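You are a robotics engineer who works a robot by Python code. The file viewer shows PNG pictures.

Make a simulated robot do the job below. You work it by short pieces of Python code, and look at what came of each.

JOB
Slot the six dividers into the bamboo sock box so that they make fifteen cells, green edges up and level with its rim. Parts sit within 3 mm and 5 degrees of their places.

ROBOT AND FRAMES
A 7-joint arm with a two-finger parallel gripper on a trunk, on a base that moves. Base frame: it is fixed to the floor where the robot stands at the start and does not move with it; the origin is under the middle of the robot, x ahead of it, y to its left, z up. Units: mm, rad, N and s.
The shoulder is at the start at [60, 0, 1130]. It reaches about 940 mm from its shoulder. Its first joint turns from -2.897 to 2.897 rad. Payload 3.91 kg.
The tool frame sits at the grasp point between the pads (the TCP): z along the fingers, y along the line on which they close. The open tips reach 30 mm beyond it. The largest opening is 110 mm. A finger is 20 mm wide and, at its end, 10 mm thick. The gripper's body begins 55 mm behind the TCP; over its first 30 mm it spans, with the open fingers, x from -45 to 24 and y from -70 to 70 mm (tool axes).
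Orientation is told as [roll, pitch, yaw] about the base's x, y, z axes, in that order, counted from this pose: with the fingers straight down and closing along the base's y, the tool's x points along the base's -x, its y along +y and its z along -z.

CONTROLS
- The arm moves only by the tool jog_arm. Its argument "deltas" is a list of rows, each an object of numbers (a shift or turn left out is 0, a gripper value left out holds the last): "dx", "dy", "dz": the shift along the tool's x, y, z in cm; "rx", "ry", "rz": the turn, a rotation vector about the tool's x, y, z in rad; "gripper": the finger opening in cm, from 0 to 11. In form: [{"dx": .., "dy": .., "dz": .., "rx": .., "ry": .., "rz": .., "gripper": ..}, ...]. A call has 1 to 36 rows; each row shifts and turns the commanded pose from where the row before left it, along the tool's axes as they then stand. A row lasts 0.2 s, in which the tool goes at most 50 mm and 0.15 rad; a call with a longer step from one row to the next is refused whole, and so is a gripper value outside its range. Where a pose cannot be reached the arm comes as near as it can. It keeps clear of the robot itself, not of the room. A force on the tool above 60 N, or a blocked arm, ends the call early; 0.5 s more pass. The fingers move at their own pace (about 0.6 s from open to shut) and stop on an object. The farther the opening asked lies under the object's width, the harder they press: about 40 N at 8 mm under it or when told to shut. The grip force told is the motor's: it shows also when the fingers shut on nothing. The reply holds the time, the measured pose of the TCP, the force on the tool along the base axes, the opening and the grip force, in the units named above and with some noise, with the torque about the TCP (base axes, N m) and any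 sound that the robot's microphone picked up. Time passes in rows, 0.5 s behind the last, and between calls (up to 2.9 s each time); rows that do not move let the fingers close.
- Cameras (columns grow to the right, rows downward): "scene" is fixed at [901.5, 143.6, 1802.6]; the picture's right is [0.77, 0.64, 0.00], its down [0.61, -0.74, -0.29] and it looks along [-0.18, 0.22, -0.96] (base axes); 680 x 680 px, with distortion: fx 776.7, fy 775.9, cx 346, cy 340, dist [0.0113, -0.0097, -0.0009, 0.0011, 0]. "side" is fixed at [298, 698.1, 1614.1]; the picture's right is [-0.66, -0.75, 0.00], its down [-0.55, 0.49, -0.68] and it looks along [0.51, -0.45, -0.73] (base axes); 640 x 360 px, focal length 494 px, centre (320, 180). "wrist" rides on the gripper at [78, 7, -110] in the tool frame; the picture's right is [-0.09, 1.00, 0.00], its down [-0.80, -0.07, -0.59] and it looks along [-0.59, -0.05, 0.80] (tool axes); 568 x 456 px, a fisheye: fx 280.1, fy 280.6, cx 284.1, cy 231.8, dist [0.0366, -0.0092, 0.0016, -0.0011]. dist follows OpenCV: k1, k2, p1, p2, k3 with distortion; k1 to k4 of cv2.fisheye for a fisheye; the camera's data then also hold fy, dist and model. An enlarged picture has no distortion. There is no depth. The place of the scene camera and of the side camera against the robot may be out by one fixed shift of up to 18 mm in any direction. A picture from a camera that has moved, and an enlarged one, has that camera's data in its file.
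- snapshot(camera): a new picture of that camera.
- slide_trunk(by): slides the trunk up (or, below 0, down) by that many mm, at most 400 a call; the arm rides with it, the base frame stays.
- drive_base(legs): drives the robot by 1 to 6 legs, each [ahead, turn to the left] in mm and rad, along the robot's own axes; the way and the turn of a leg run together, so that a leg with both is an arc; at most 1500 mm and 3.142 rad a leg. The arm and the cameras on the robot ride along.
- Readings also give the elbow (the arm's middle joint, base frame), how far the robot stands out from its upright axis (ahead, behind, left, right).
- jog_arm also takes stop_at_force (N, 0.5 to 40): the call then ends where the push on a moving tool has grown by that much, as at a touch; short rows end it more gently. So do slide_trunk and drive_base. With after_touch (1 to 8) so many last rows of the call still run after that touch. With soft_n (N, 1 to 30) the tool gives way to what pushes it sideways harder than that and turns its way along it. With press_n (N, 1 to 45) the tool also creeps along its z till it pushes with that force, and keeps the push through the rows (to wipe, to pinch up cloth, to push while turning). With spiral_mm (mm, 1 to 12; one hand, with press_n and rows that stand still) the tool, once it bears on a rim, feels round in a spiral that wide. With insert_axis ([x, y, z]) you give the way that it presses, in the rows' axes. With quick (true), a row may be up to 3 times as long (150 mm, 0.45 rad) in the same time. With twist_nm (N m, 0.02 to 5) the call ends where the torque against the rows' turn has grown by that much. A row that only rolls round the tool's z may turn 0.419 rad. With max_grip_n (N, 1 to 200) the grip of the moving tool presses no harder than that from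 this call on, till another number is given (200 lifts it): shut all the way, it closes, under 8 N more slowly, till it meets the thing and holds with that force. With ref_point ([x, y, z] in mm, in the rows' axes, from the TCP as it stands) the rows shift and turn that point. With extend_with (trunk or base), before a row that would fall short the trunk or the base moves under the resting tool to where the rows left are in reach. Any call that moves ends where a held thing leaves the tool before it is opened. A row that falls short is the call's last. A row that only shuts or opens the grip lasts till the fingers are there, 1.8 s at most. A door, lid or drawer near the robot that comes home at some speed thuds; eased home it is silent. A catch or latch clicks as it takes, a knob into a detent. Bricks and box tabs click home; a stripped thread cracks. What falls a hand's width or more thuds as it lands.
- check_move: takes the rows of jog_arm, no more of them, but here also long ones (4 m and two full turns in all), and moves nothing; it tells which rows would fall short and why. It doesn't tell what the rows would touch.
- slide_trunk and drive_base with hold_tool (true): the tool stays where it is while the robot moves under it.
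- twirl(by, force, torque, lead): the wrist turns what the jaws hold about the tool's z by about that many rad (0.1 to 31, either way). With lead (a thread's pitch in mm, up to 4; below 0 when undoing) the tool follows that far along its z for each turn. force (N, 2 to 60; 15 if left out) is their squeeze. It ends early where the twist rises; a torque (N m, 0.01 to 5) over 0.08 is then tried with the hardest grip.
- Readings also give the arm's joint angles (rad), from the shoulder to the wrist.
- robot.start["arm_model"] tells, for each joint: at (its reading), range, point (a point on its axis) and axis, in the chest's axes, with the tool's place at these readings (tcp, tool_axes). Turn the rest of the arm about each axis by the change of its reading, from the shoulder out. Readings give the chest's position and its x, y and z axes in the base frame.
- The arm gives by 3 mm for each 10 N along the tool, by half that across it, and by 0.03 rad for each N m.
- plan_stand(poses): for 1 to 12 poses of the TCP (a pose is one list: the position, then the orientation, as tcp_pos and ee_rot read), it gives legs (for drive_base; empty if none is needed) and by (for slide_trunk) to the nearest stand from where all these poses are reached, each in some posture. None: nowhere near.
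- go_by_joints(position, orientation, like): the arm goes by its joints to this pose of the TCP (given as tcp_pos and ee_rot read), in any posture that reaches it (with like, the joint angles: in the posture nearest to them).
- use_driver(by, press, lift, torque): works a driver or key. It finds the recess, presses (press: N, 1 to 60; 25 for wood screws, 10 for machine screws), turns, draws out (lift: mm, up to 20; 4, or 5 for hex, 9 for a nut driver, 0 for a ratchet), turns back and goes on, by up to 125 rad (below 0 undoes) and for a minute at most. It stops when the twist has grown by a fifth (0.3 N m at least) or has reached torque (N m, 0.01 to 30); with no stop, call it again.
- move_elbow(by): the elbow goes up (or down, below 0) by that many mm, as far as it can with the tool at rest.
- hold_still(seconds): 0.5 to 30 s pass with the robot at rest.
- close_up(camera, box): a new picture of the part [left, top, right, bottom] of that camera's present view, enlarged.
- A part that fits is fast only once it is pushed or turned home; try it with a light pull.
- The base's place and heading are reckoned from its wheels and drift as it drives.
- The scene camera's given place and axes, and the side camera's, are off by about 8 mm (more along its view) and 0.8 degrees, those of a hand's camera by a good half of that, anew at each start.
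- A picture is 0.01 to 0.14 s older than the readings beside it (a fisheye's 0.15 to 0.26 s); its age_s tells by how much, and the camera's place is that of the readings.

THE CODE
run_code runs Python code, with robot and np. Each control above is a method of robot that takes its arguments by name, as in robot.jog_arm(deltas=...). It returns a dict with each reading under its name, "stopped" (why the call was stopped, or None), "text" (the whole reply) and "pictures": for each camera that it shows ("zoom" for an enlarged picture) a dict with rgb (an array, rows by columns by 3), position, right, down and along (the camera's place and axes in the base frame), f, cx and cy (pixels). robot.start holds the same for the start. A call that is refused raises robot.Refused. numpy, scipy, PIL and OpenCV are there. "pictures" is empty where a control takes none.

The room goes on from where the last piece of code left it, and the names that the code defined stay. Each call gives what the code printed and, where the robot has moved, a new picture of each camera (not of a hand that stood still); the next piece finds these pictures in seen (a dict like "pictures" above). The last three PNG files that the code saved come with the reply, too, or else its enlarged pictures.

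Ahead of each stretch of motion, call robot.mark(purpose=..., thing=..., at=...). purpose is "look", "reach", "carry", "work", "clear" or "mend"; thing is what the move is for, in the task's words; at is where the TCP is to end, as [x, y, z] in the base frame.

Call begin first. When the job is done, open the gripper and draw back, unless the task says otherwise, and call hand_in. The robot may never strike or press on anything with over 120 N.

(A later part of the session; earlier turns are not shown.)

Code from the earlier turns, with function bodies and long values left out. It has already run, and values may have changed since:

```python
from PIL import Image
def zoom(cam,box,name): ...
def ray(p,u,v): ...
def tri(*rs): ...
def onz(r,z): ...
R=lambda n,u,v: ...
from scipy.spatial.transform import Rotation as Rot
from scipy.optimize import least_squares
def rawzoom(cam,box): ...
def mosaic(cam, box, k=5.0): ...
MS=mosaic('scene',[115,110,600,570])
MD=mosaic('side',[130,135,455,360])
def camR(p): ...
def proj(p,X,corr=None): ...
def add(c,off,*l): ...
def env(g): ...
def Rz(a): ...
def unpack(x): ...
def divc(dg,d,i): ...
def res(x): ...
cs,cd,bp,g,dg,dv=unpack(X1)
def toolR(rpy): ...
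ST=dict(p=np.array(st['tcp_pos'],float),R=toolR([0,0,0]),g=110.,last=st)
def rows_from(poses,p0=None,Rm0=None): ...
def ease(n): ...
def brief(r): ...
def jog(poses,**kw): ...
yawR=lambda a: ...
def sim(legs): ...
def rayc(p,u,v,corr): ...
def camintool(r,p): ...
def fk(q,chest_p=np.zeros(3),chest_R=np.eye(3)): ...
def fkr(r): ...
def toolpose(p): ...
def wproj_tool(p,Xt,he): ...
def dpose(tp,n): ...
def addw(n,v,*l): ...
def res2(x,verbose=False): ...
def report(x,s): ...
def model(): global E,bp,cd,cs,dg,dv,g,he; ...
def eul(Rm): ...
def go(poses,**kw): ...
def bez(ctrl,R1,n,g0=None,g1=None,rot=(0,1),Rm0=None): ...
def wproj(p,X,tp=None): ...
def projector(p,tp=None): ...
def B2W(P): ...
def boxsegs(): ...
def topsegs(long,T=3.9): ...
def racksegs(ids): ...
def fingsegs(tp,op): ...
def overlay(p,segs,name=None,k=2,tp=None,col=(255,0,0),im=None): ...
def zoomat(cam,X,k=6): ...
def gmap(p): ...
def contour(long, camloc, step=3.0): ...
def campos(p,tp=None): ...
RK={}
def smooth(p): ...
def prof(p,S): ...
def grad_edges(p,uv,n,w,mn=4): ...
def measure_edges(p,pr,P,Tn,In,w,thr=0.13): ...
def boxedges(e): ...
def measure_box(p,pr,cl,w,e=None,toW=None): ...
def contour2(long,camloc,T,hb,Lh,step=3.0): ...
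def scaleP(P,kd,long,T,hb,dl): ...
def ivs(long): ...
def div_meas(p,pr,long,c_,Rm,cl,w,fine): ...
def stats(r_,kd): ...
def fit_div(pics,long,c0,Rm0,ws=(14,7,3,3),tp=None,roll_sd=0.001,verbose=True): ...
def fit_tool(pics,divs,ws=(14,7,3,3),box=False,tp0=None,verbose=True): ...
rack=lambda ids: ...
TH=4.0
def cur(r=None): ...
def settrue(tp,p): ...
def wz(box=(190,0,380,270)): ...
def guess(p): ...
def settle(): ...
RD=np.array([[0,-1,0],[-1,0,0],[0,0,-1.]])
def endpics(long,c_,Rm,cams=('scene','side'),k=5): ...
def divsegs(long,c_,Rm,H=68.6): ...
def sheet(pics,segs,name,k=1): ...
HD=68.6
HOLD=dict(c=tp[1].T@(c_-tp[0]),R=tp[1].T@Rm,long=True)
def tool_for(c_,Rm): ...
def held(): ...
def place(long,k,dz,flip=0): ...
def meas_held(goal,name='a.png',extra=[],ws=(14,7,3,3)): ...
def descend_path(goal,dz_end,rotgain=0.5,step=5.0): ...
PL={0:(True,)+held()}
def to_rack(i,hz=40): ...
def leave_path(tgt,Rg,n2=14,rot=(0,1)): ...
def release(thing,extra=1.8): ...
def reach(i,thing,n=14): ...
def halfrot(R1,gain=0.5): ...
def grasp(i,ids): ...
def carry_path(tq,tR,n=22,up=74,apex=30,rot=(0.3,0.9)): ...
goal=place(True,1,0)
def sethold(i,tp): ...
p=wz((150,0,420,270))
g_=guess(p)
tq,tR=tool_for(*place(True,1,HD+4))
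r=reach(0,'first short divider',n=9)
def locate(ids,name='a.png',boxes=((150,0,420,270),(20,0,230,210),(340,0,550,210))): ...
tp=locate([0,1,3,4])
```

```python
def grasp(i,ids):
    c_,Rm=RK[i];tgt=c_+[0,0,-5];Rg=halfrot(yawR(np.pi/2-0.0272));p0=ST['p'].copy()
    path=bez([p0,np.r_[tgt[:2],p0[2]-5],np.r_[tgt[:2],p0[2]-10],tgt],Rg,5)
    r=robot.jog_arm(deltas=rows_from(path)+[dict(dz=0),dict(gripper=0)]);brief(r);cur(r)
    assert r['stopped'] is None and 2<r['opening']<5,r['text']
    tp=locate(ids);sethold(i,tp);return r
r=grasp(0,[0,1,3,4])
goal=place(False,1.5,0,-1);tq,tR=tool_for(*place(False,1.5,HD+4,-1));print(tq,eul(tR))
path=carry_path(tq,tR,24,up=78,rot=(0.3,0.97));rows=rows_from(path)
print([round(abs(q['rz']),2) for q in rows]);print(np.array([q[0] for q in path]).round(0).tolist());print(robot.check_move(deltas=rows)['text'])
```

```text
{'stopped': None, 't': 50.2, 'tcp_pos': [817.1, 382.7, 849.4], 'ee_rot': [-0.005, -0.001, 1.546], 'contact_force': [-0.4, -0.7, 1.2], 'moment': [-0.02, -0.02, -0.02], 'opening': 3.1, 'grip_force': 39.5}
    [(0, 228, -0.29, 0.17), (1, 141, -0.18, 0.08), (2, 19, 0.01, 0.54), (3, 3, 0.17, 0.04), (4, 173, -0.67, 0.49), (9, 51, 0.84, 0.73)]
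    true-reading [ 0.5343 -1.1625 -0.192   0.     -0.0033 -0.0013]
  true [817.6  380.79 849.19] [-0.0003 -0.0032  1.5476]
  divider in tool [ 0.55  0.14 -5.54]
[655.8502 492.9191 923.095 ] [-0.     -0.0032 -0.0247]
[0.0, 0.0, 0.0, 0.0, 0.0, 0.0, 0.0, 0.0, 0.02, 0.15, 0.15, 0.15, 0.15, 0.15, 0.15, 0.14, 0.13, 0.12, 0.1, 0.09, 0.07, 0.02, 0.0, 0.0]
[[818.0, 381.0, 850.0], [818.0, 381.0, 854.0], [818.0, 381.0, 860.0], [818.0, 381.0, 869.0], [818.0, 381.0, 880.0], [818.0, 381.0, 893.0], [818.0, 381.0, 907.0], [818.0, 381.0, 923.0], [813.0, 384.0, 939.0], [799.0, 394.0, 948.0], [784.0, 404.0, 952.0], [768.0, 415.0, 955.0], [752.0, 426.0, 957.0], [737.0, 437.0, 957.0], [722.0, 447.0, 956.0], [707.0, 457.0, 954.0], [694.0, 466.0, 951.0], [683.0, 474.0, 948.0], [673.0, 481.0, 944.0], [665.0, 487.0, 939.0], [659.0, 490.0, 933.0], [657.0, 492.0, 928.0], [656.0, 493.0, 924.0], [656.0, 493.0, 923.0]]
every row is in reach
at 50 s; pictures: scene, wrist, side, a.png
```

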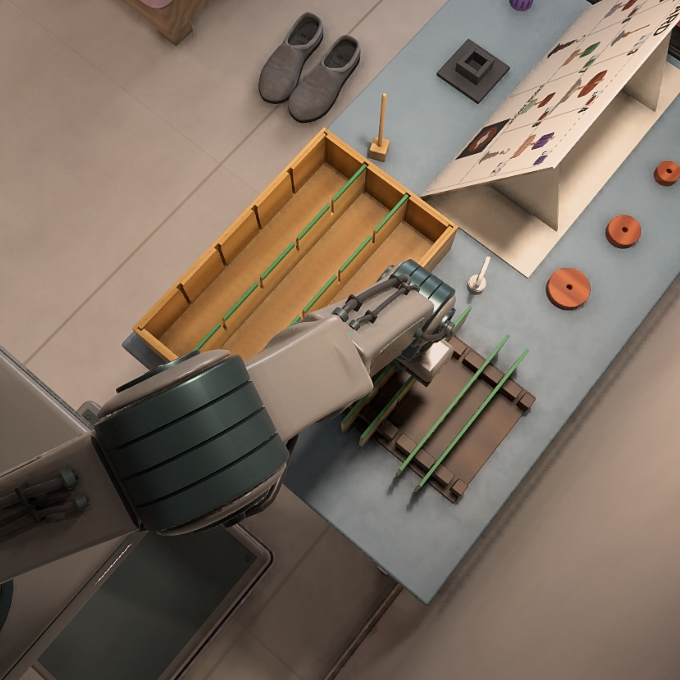

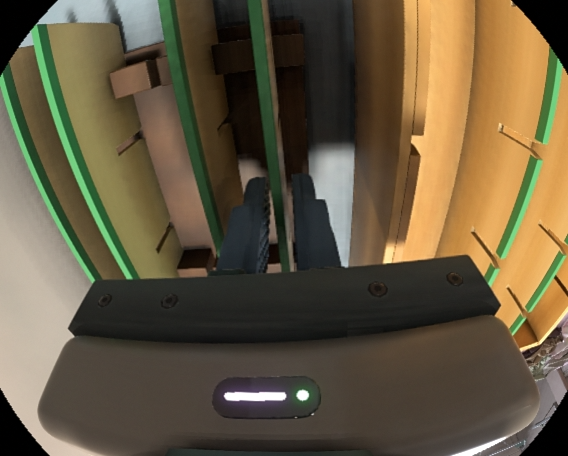

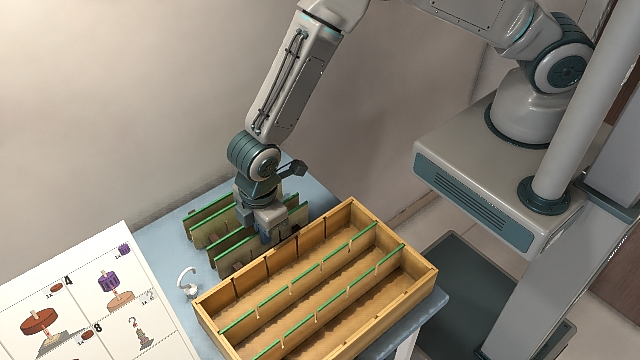

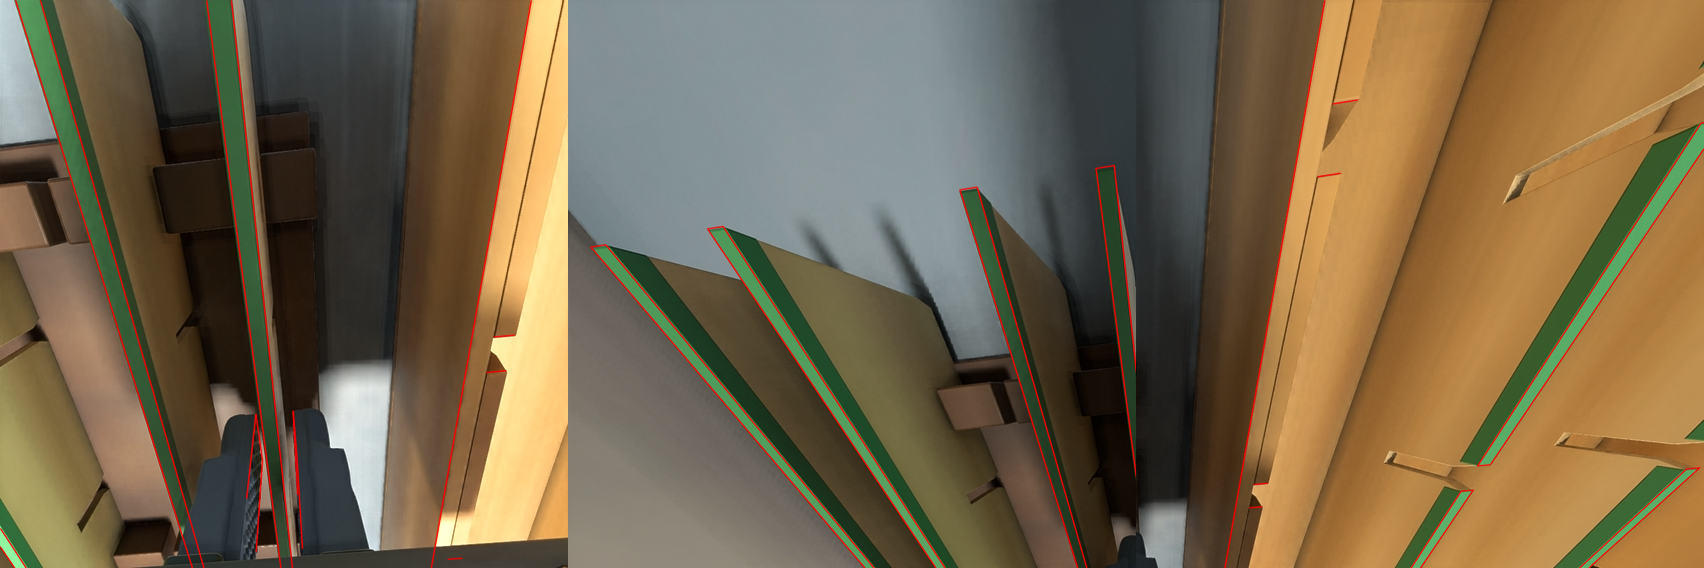

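```python
def check_wrist(goal,ids):
    ps=[wz(b) for b in ((150,0,420,270),(20,0,230,210),(340,0,550,210))]
    tp=fit_tool(ps,list(PL.values()),tp0=guess(ps[0]),box=True,ws=(7,4,3,3))
    c_=tp[0]+tp[1]@HOLD['c'];Rm=tp[1]@HOLD['R'];gc,gR=goal
    print('  by wrist: top mid',(gR.T@(c_-gc)).round(2),'rot',Rot.from_matrix(gR.T@Rm).as_rotvec())
    segs=boxsegs()+[s_@Rm_.T+cc for lg,cc,Rm_ in PL.values() for s_ in topsegs(lg,TH)]
    Image.fromarray(np.hstack([overlay(p,segs,tp=tp,k=1) for p in ps])).save('b.png');return tp
robot.mark(purpose='carry',thing='first short divider',at=[float(v) for v in tool_for(*goal)[0]])
r=go(carry_path(tq,tR,26,up=78,rot=(0.3,0.97)));r=settle();brief(r);print(r['joint angles'])
tpw=check_wrist(goal,[1,3,4]);settrue(tpw,robot.snapshot(camera='wrist')['pictures']['wrist'])
pics=meas_held(goal,ws=(8,5,3,3))
```

```text
{'stopped': None, 't': 56.0, 'tcp_pos': [655.9, 495.3, 924.0], 'ee_rot': [-0.006, -0.003, -0.029], 'contact_force': [0.0, -0.5, -0.1], 'moment': [-0.02, -0.02, 0.0], 'opening': 3.0, 'grip_force': 40.2}
  pose [658.25 492.65 921.79] [-0.0048 -0.0043 -0.0309] err [ 2.4  -0.27 -1.31] [-0.0048 -0.001  -0.0063]
{'stopped': None, 't': 56.5, 'tcp_pos': [656.9, 494.9, 923.7], 'ee_rot': [-0.006, -0.003, -0.029], 'contact_force': [-0.5, -0.1, -0.2], 'moment': [0.02, 0.02, -0.02], 'opening': 3.0, 'grip_force': 40.0}
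[-1.468, 0.976, 0.093, 1.248, -0.099, 0.927, 1.59]
    [(0, 195, -0.25, 0.29), (2, 48, -0.28, 0.57), (4, 142, -0.66, 0.91), (9, 358, 0.05, 1.16)]
    true-reading [-0.3747  1.7211  0.176   0.0032 -0.0044 -0.0011]
  by wrist: top mid [-0.76  0.51 72.1 ] rot [ 0.0047 -0.     -0.0057]
  true [656.41 493.66 922.6 ] [-0.     -0.0079 -0.0304]
    [(0, 8, -0.2, 0.06), (1, 3, -0.34, 0.02), (4, 3, 0.02, 0.05)]
    [(0, 33, -0.32, 0.08), (1, 18, -0.31, 0.02), (2, 3, -0.05, 0.09), (3, 3, -3.27, 1.12), (4, 27, -0.39, 0.17)]
    [(0, 31, -0.16, 0.29), (2, 3, -2.24, 0.19), (3, 3, -1.95, 0.01), (4, 27, -0.29, 0.13)]
    [(0, 8, -0.12, 0.31), (2, 3, -0.07, 0.01), (3, 2, 0.53, 0.96), (4, 7, -0.18, 0.08)]
    sd [0.0196 0.0488 0.0585 0.0007 0.0002 0.0003]
  true [656.85 493.95 922.76] [-0.     -0.0051 -0.0312]
  vs goal: top mid [-1.06  0.96 72.26] rot [ 0.002  -0.     -0.0065] bottom ends [array([-1.78,  1.1 ,  3.44]), array([-0.34,  1.09,  3.88])]
at 56 s; pictures: scene, wrist, side, b.png, a.png
```

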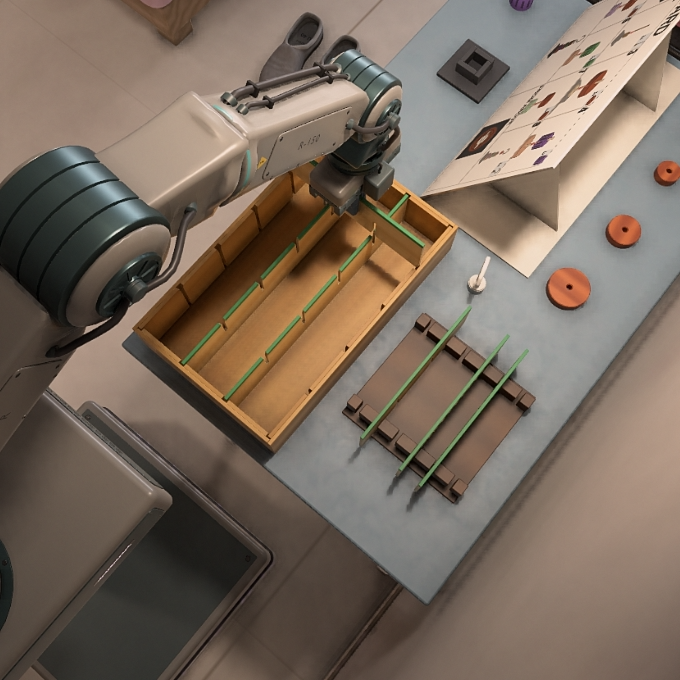

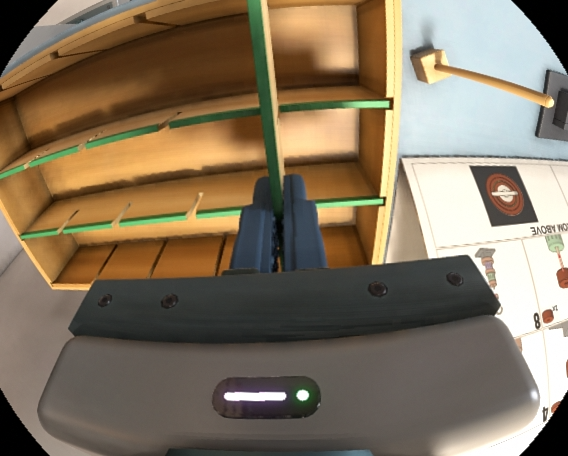

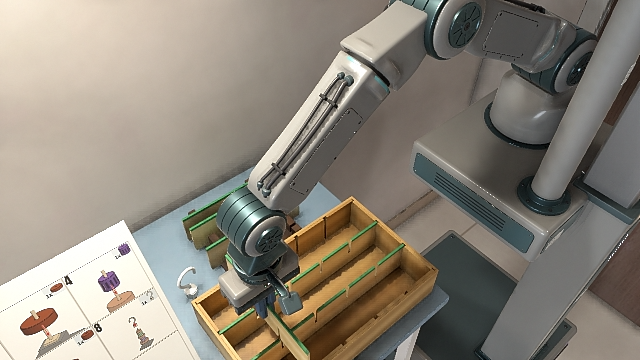

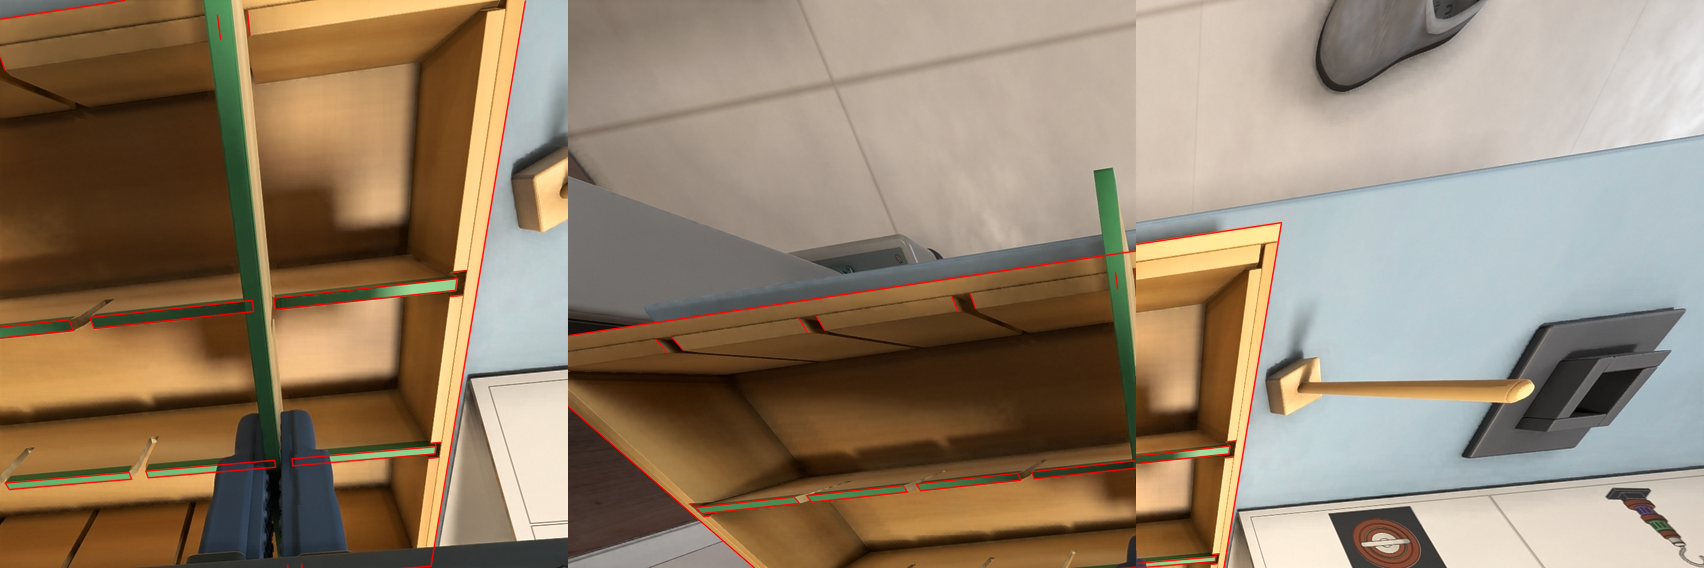

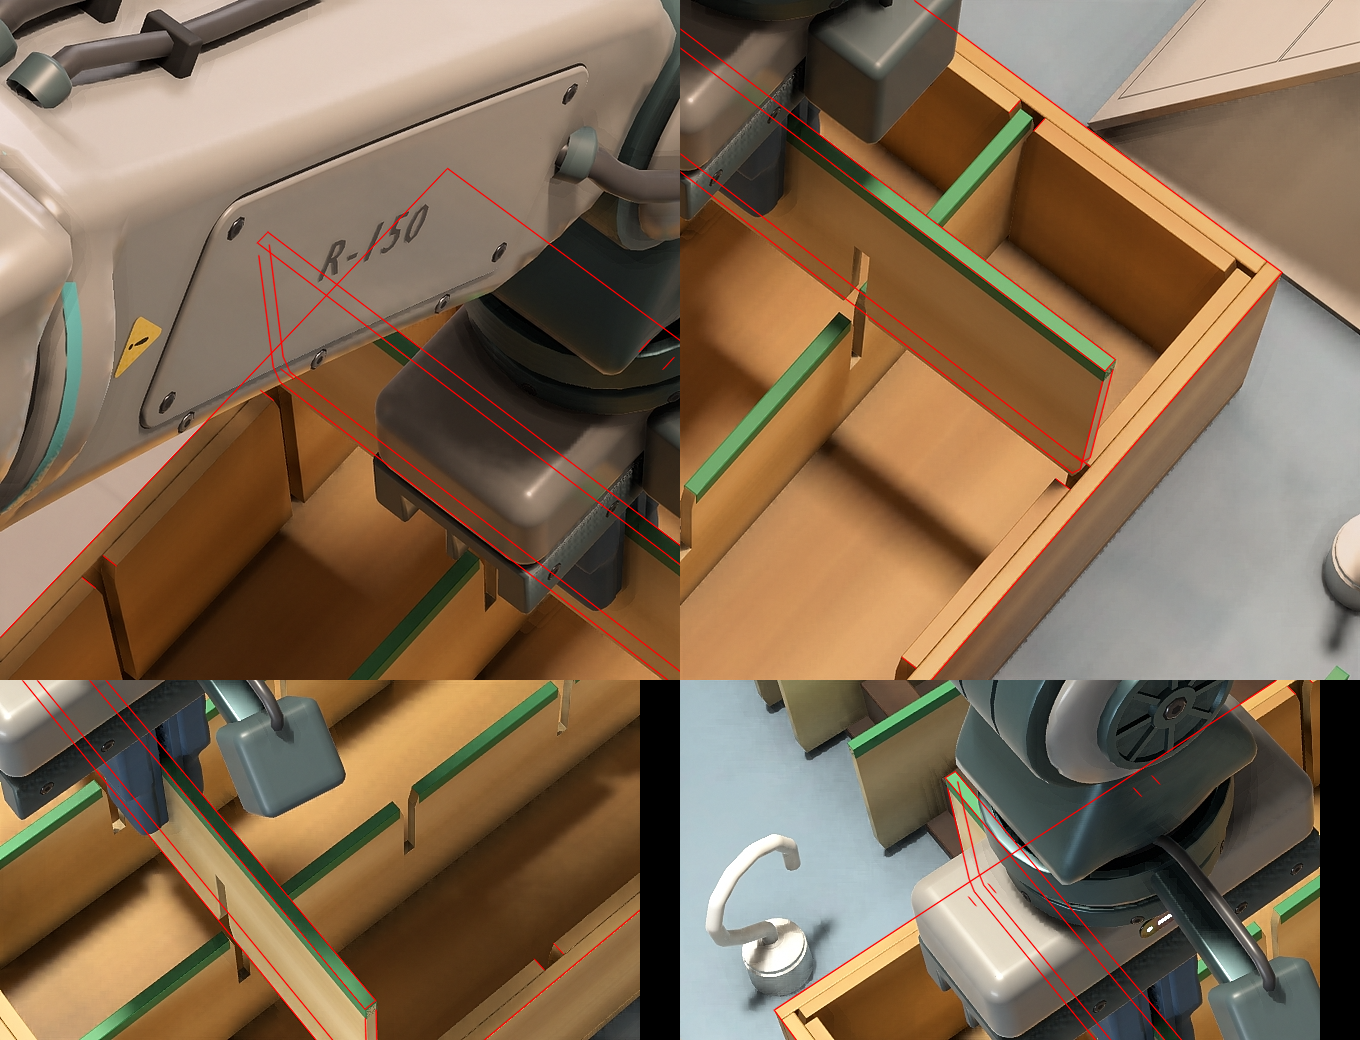

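```python
ST['p']=ST['p']+0.35*(tpw[0]-ST['p'])
r=go(descend_path(goal,-2.0,0.6),stop_at_force=8);r=settle();brief(r)
tpw=check_wrist(goal,[1,3,4]);settrue(tpw,robot.snapshot(camera='wrist')['pictures']['wrist'])
pics=meas_held(goal,ws=(5,3,3))
```

```text
{'stopped': "stopped in row 16: the force on the tool changed by as much as was asked; the commanded pose now lies on the row's line, as far along as the tool got", 't': 60.4, 'tcp_pos': [656.4, 494.2, 851.4], 'ee_rot': [-0.007, -0.004, -0.024], 'contact_force': [0.4, -1.4, 1.6], 'moment': [-0.01, 0.01, -0.01], 'opening': 3.0, 'grip_force': 39.7}
t: 60.4
tcp_pos: [656.4, 494.2, 851.4]
ee_rot: [-0.007, -0.004, -0.024]
contact_force: [0.4, -1.4, 1.6]
moment: [-0.01, 0.01, -0.01]
opening: 3.0
grip_force: 39.7
joint angles: [-1.473, 1.096, 0.082, 1.229, -0.105, 0.826, 1.585]
elbow: [647.4, 215.6, 1269.1]
joints allow a turn about the tool's z of: [1.92, -5.061]
trunk travel left (down, up): [-573.0, 37.0]
robot x, y, heading: [549.9, -135.5, -0.02]
stands out: [256.0, 256.0, 691.0, 258.0]
chest position: [550.1, -138.6, 1129.5]
chest axes: [[0.9998, -0.0212, 0.0], [0.0212, 0.9998, -0.0001], [0.0, 0.0001, 1.0]]
stopped in row 16: the force on the tool changed by as much as was asked; the commanded pose now lies on the row's line, as far along as the tool got
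  pose [657.71 494.32 850.9 ] [-0.0013 -0.0043 -0.0259] err [1.85 1.4  2.41] [-0.0013 -0.0003  0.0014]
{'stopped': None, 't': 60.9, 'tcp_pos': [656.4, 494.2, 851.4], 'ee_rot': [-0.007, -0.004, -0.024], 'contact_force': [0.0, -1.1, 2.2], 'moment': [0.0, 0.0, -0.02], 'opening': 3.0, 'grip_force': 40.0}
    [(0, 123, -0.24, 0.21), (1, 40, -0.1, 0.1), (2, 25, -0.72, 1.07), (4, 60, -0.19, 0.29), (9, 152, -0.07, 1.2)]
    true-reading [-1.4117 -1.2515 -0.1166 -0.001  -0.0047  0.0024]
  by wrist: top mid [-0.18  0.41  0.29] rot [ 0.0059 -0.0022  0.0013]
  true [656.3  493.07 850.79] [-0.0023 -0.009  -0.0234]
    [(0, 8, -0.04, 0.09), (1, 1, -0.54, 0.0)]
    [(0, 33, -0.17, 0.09), (2, 3, -0.15, 0.03), (4, 25, -0.32, 0.07)]
    [(0, 26, -0.23, 0.26), (4, 22, -0.34, 0.14)]
    [(0, 5, -0.34, 0.66), (2, 3, 0.27, 0.02), (3, 1, 1.45, 0.0), (4, 4, 0.07, 0.21)]
    sd [0.0251 0.0562 0.0865 0.0012 0.0002 0.0005]
  true [656.99 493.36 851.01] [-0.0022 -0.0021 -0.0243]
  vs goal: top mid [-0.48  1.14  0.52] rot [-0.001  -0.0022  0.0004] bottom ends [array([ -0.29,   1.07, -67.97]), array([ -0.37,   1.07, -68.2 ])]
at 61 s; pictures: scene, wrist, side, b.png, a.png
```

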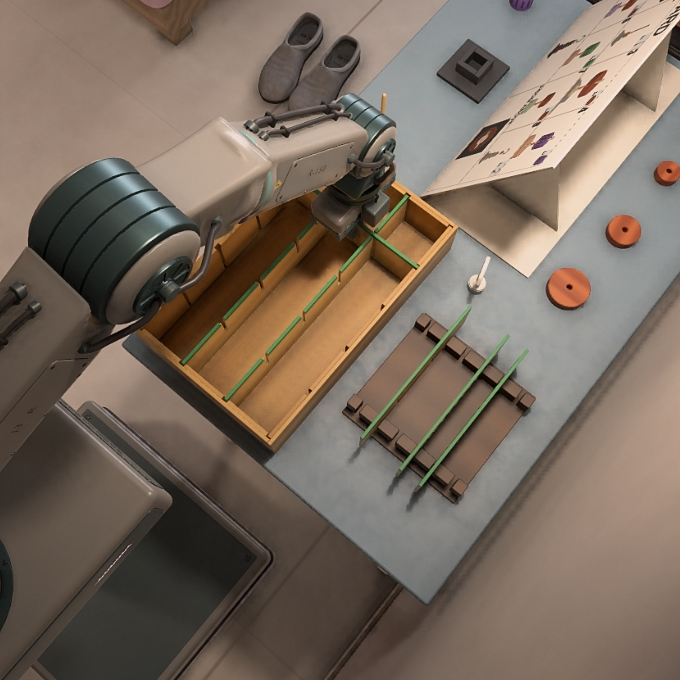

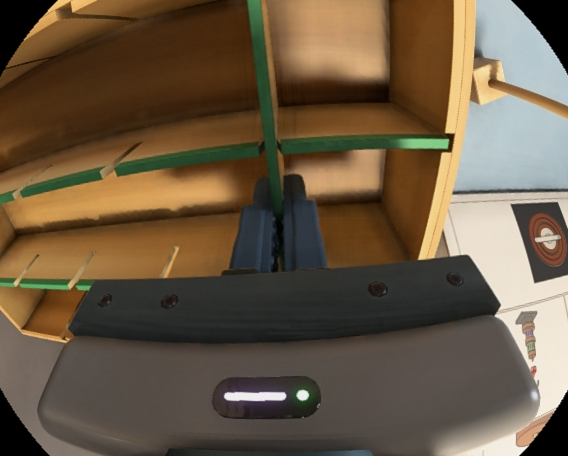

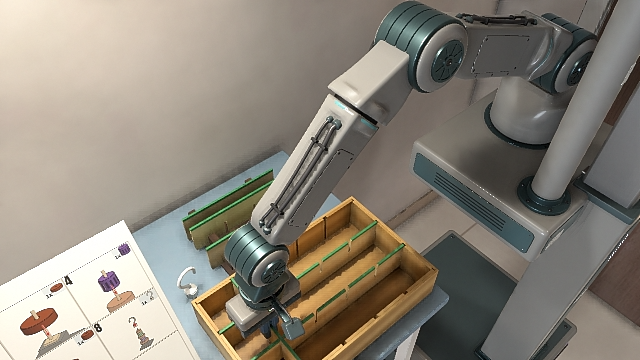

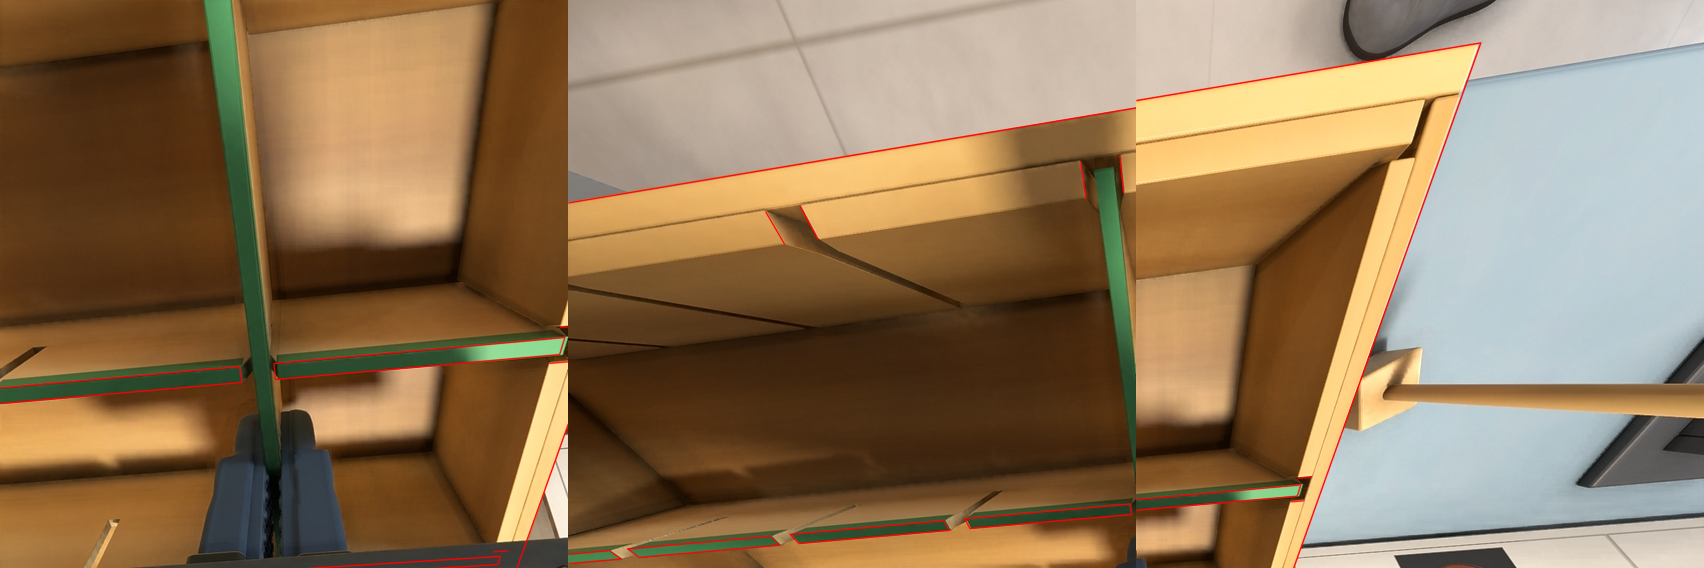

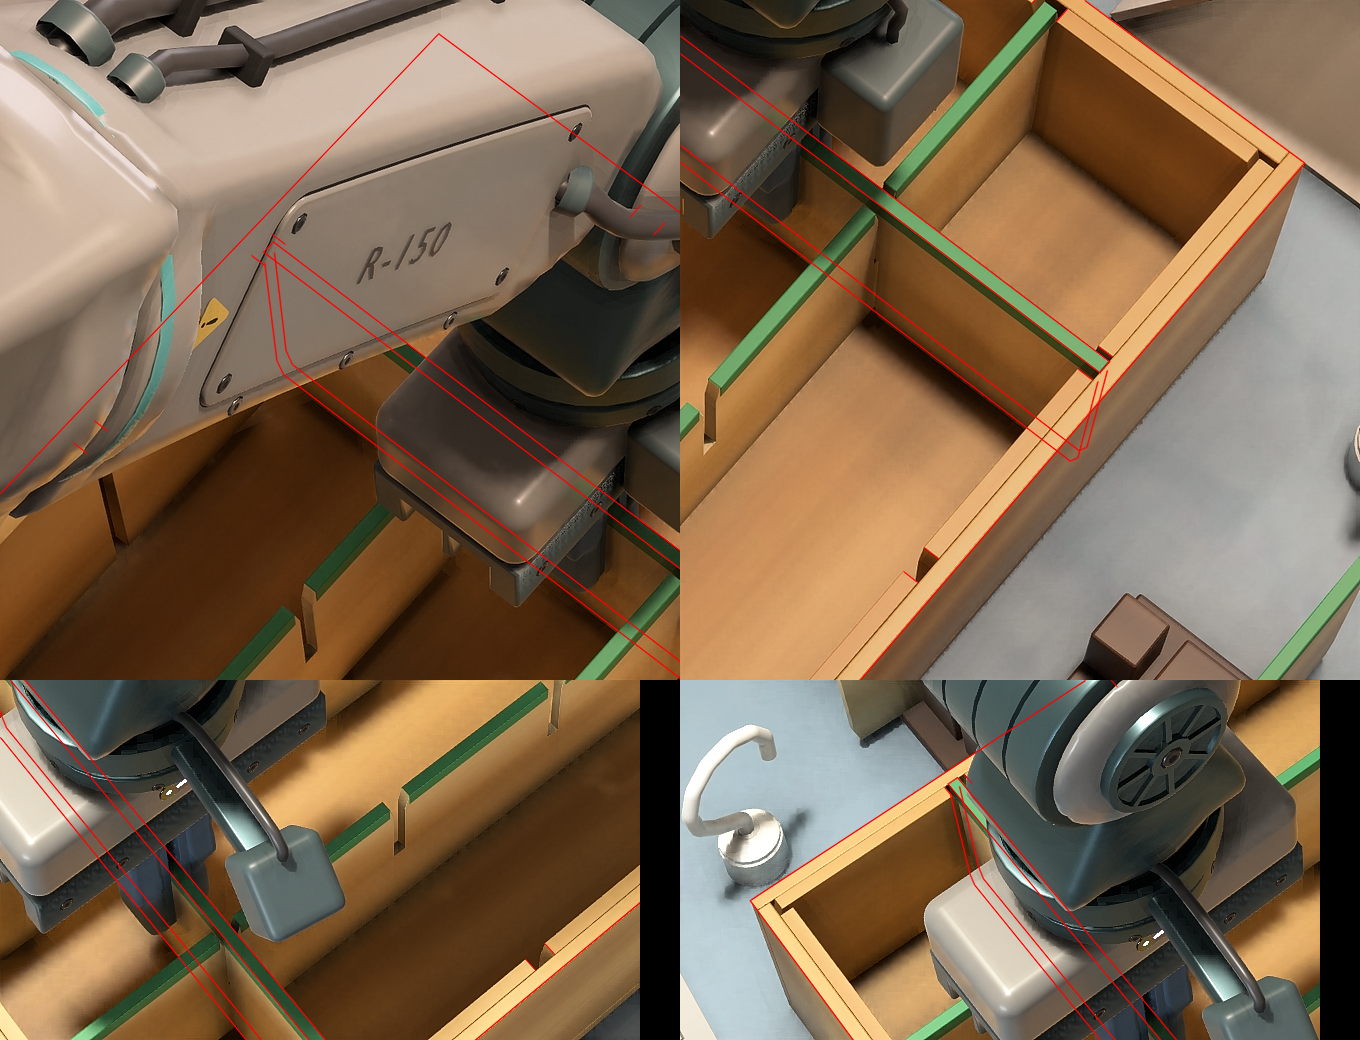

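```python
PL[2]=(False,)+place(False,1.5,0.3,-1)
release('first short divider',extra=0.5)
r=reach(1,'second short divider',n=18)
tp=locate([1,3,4]);print(RK[1][0])
```

```text
{'stopped': None, 't': 62.6, 'tcp_pos': [656.6, 494.6, 896.4], 'ee_rot': [-0.007, -0.004, -0.024], 'contact_force': [-0.5, -0.3, -0.4], 'moment': [0.0, 0.0, 0.02], 'opening': 12.0, 'grip_force': 0.1}
{'stopped': None, 't': 66.7, 'tcp_pos': [847.6, 381.1, 895.8], 'ee_rot': [0.001, -0.001, 1.536], 'contact_force': [-0.9, 0.0, 0.1], 'moment': [-0.02, 0.0, -0.02], 'opening': 12.0, 'grip_force': 0.0}
  pose [848.11 377.6  896.35] [ 0.0005 -0.0033  1.5386] err [ 0.67 -1.78  1.5 ] [ 0.0033  0.0004 -0.005 ]
    [(0, 312, -0.12, 0.44), (1, 221, -0.08, 0.48), (2, 28, -0.24, 1.12), (4, 265, -0.38, 0.55), (9, 97, 0.48, 0.36)]
    true-reading [-1.056   1.4879 -0.1835 -0.0052  0.003  -0.0015]
  true [846.93 379.18 896.17] [0.0031 0.002  1.5363]
[847.4422 379.384  854.8479]
at 67 s; pictures: scene, wrist, side, a.png
```

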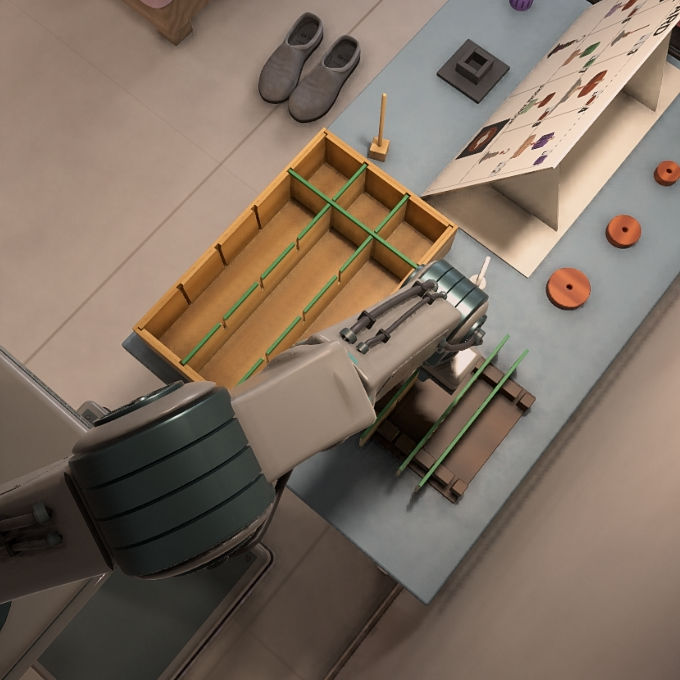

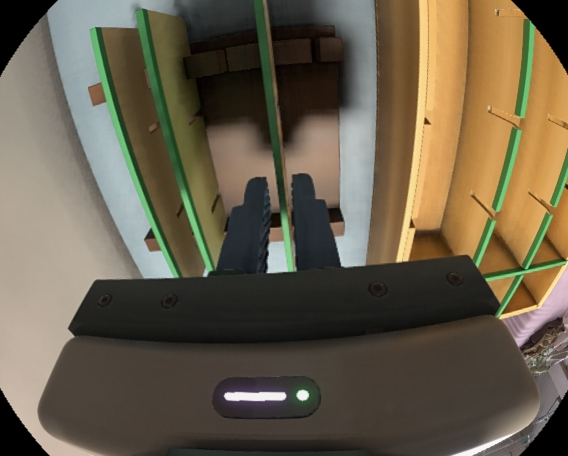

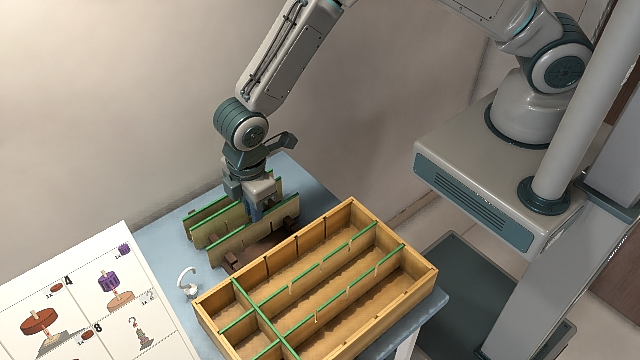

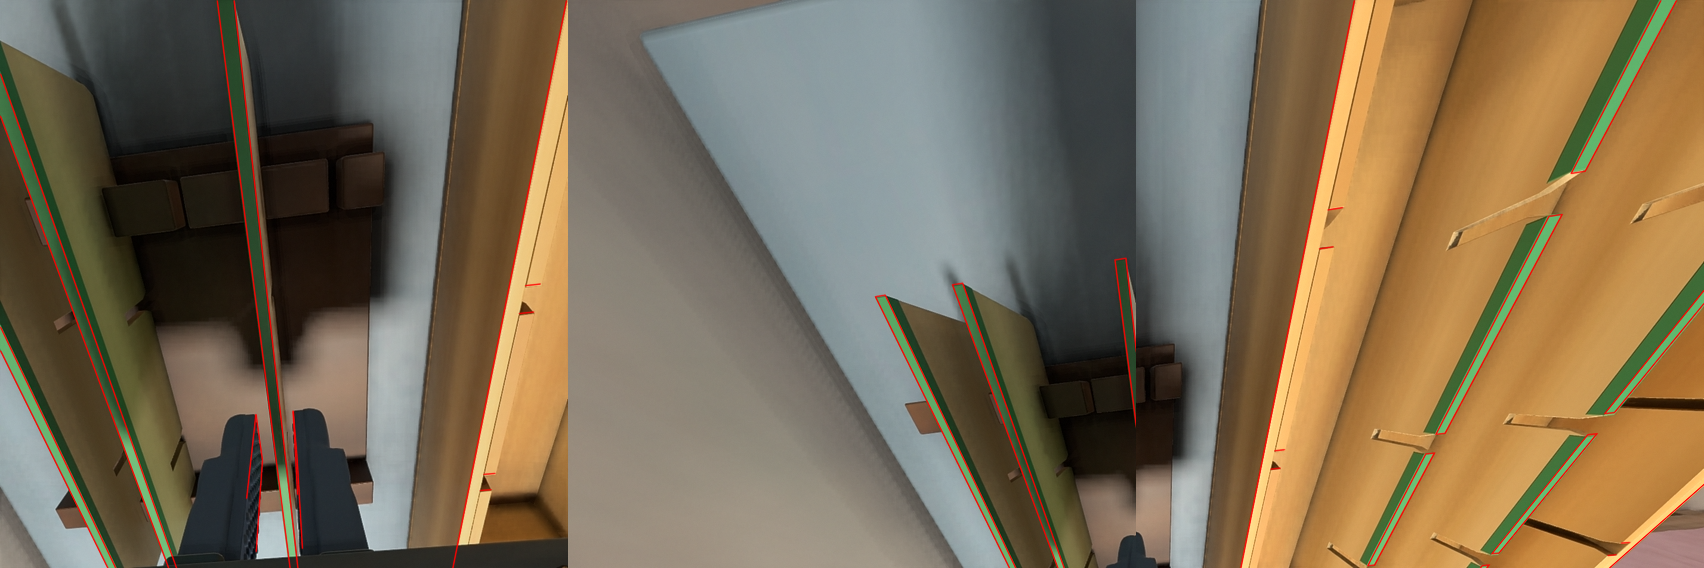

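```python
def survey(update=True):
    global bp
    pics=[zoomat(cam,B2W([x,y,-15])[0],4) for cam,pts in(('scene',[(-55,120),(55,120),(-55,0),(55,0),(-55,-120),(55,-120)]),('side',[(-50,110),(50,110),(-50,0),(50,0),(-50,-110),(50,-110)])) for x,y in pts]
    b=bp.copy()
    for w in(4,2.5,2.5):
        toW=lambda P,b=b:np.atleast_2d(P)@Rz(b[3]).T+b[:3];P=boxedges(E)[0]
        M=[(projector(p),)+measure_box(p,projector(p),Rz(b[3]).T@(campos(p)-b[:3]),w,toW=toW) for p in pics]
        f=lambda b:np.concatenate([((pr(P[i]@Rz(b[3]).T+b[:3])-tg)*n).sum(1) for pr,i,tg,n in M if len(i)])
        b=least_squares(f,b,loss='cauchy',f_scale=.5,x_scale=[1,1,1,.01]).x
    print('box moved by',b-bp,'fit',np.median(abs(f(b))).round(2),len(f(b)))
    if update: bp=b
    for k,(lg,c_,Rm) in list(PL.items()):
        Rm=Rz(np.arctan2(Rm[1,0],Rm[0,0]));c_,Rm=fit_div(pics,lg,c_,Rm,ws=(5,3,3),verbose=False);PL[k]=(lg,c_,Rm)
        h=180 if lg else 110;print(k,'top ends in box frame',[((c_+Rm@[0,sg*h,0]-b[:3])@Rz(b[3])).round(2) for sg in(-1,1)])
    return pics
pics=survey()
r=grasp(1,[1,3,4])
goal=place(False,0.5,0,-1);tq,tR=tool_for(*place(False,0.5,HD+4,-1))
assert np.abs(HOLD['c']-[0,0,-5]).max()<2
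robot.mark(purpose='carry',thing='second short divider',at=[float(v) for v in tool_for(*goal)[0]])
r=go(carry_path(tq,tR,26,up=78,rot=(0.3,0.97)));r=settle();brief(r)
tpw=check_wrist(goal,[3,4]);settrue(tpw,robot.snapshot(camera='wrist')['pictures']['wrist'])
pics=meas_held(goal,ws=(8,5,3,3))
```

```text
box moved by [-0.0447 -0.0025  0.1271 -0.    ] fit 0.15 1008
0 top ends in box frame [array([ -35.76, -179.88,    0.52]), array([-35.72, 180.12,   0.29])]
1 top ends in box frame [array([  36.23, -179.83,    0.69]), array([ 36.34, 180.17,   0.38])]
2 top ends in box frame [array([-109.12,  108.22,    0.1 ]), array([110.88, 108.09,   0.6 ])]
{'stopped': None, 't': 69.1, 'tcp_pos': [847.8, 380.6, 849.1], 'ee_rot': [-0.004, -0.001, 1.544], 'contact_force': [0.4, 0.2, 0.2], 'moment': [0.04, 0.03, 0.01], 'opening': 3.0, 'grip_force': 40.3}
    [(0, 151, -0.27, 0.39), (1, 130, -0.12, 0.15), (2, 15, -0.06, 0.73), (4, 132, -0.5, 0.55), (9, 28, -0.01, 1.02)]
    true-reading [ 1.335  -2.5789 -0.4348  0.0039 -0.0044  0.001 ]
  true [847.48 378.41 848.31] [-0.0031 -0.0041  1.545 ]
  divider in tool [-1.    0.04 -6.53]
{'stopped': None, 't': 74.8, 'tcp_pos': [650.8, 423.8, 923.8], 'ee_rot': [-0.003, -0.006, -0.027], 'contact_force': [-0.4, -0.6, -0.8], 'moment': [-0.01, 0.03, 0.0], 'opening': 3.1, 'grip_force': 40.0}
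  pose [650.4  422.42 922.72] [-0.0011 -0.0068 -0.0276] err [-1.89  1.47  0.5 ] [-0.0012 -0.0032 -0.0028]
{'stopped': None, 't': 75.3, 'tcp_pos': [650.9, 425.0, 924.3], 'ee_rot': [-0.006, -0.006, -0.024], 'contact_force': [0.2, 0.7, -0.4], 'moment': [0.01, 0.02, 0.0], 'opening': 3.1, 'grip_force': 40.2}
    [(0, 341, -0.09, 0.25), (2, 39, -0.21, 0.81), (4, 264, -0.22, 0.22), (9, 325, -0.01, 1.18)]
    true-reading [-0.0924  1.899  -0.9899  0.0023 -0.0018  0.0015]
  by wrist: top mid [-1.38 -0.78 72.89] rot [ 0.0047  0.0008 -0.0001]
  true [651.58 422.36 922.51] [ 0.0007 -0.0082 -0.0248]
    [(0, 9, -0.13, 0.24), (1, 1, -0.53, 0.0), (4, 4, -0.42, 0.48)]
    [(0, 32, -0.26, 0.18), (1, 11, -0.49, 0.02), (2, 3, 0.0, 0.04), (3, 1, -1.28, 0.0), (4, 26, -0.16, 0.15)]
    [(0, 28, -0.24, 0.31), (4, 24, -0.31, 0.17)]
    [(0, 15, -0.07, 0.32), (2, 3, 0.04, 0.05), (3, 3, -0.0, 0.92), (4, 14, -0.22, 0.1)]
    sd [0.0195 0.0472 0.0559 0.0007 0.0002 0.0003]
  true [651.63 422.73 922.57] [ 0.0007 -0.008  -0.0256]
  vs goal: top mid [-1.76 -0.74 72.95] rot [ 0.0045  0.0008 -0.0008] bottom ends [array([-1.9 , -0.43,  3.86]), array([-1.72, -0.43,  4.84])]
at 75 s; pictures: scene, wrist, side, b.png, a.png
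```

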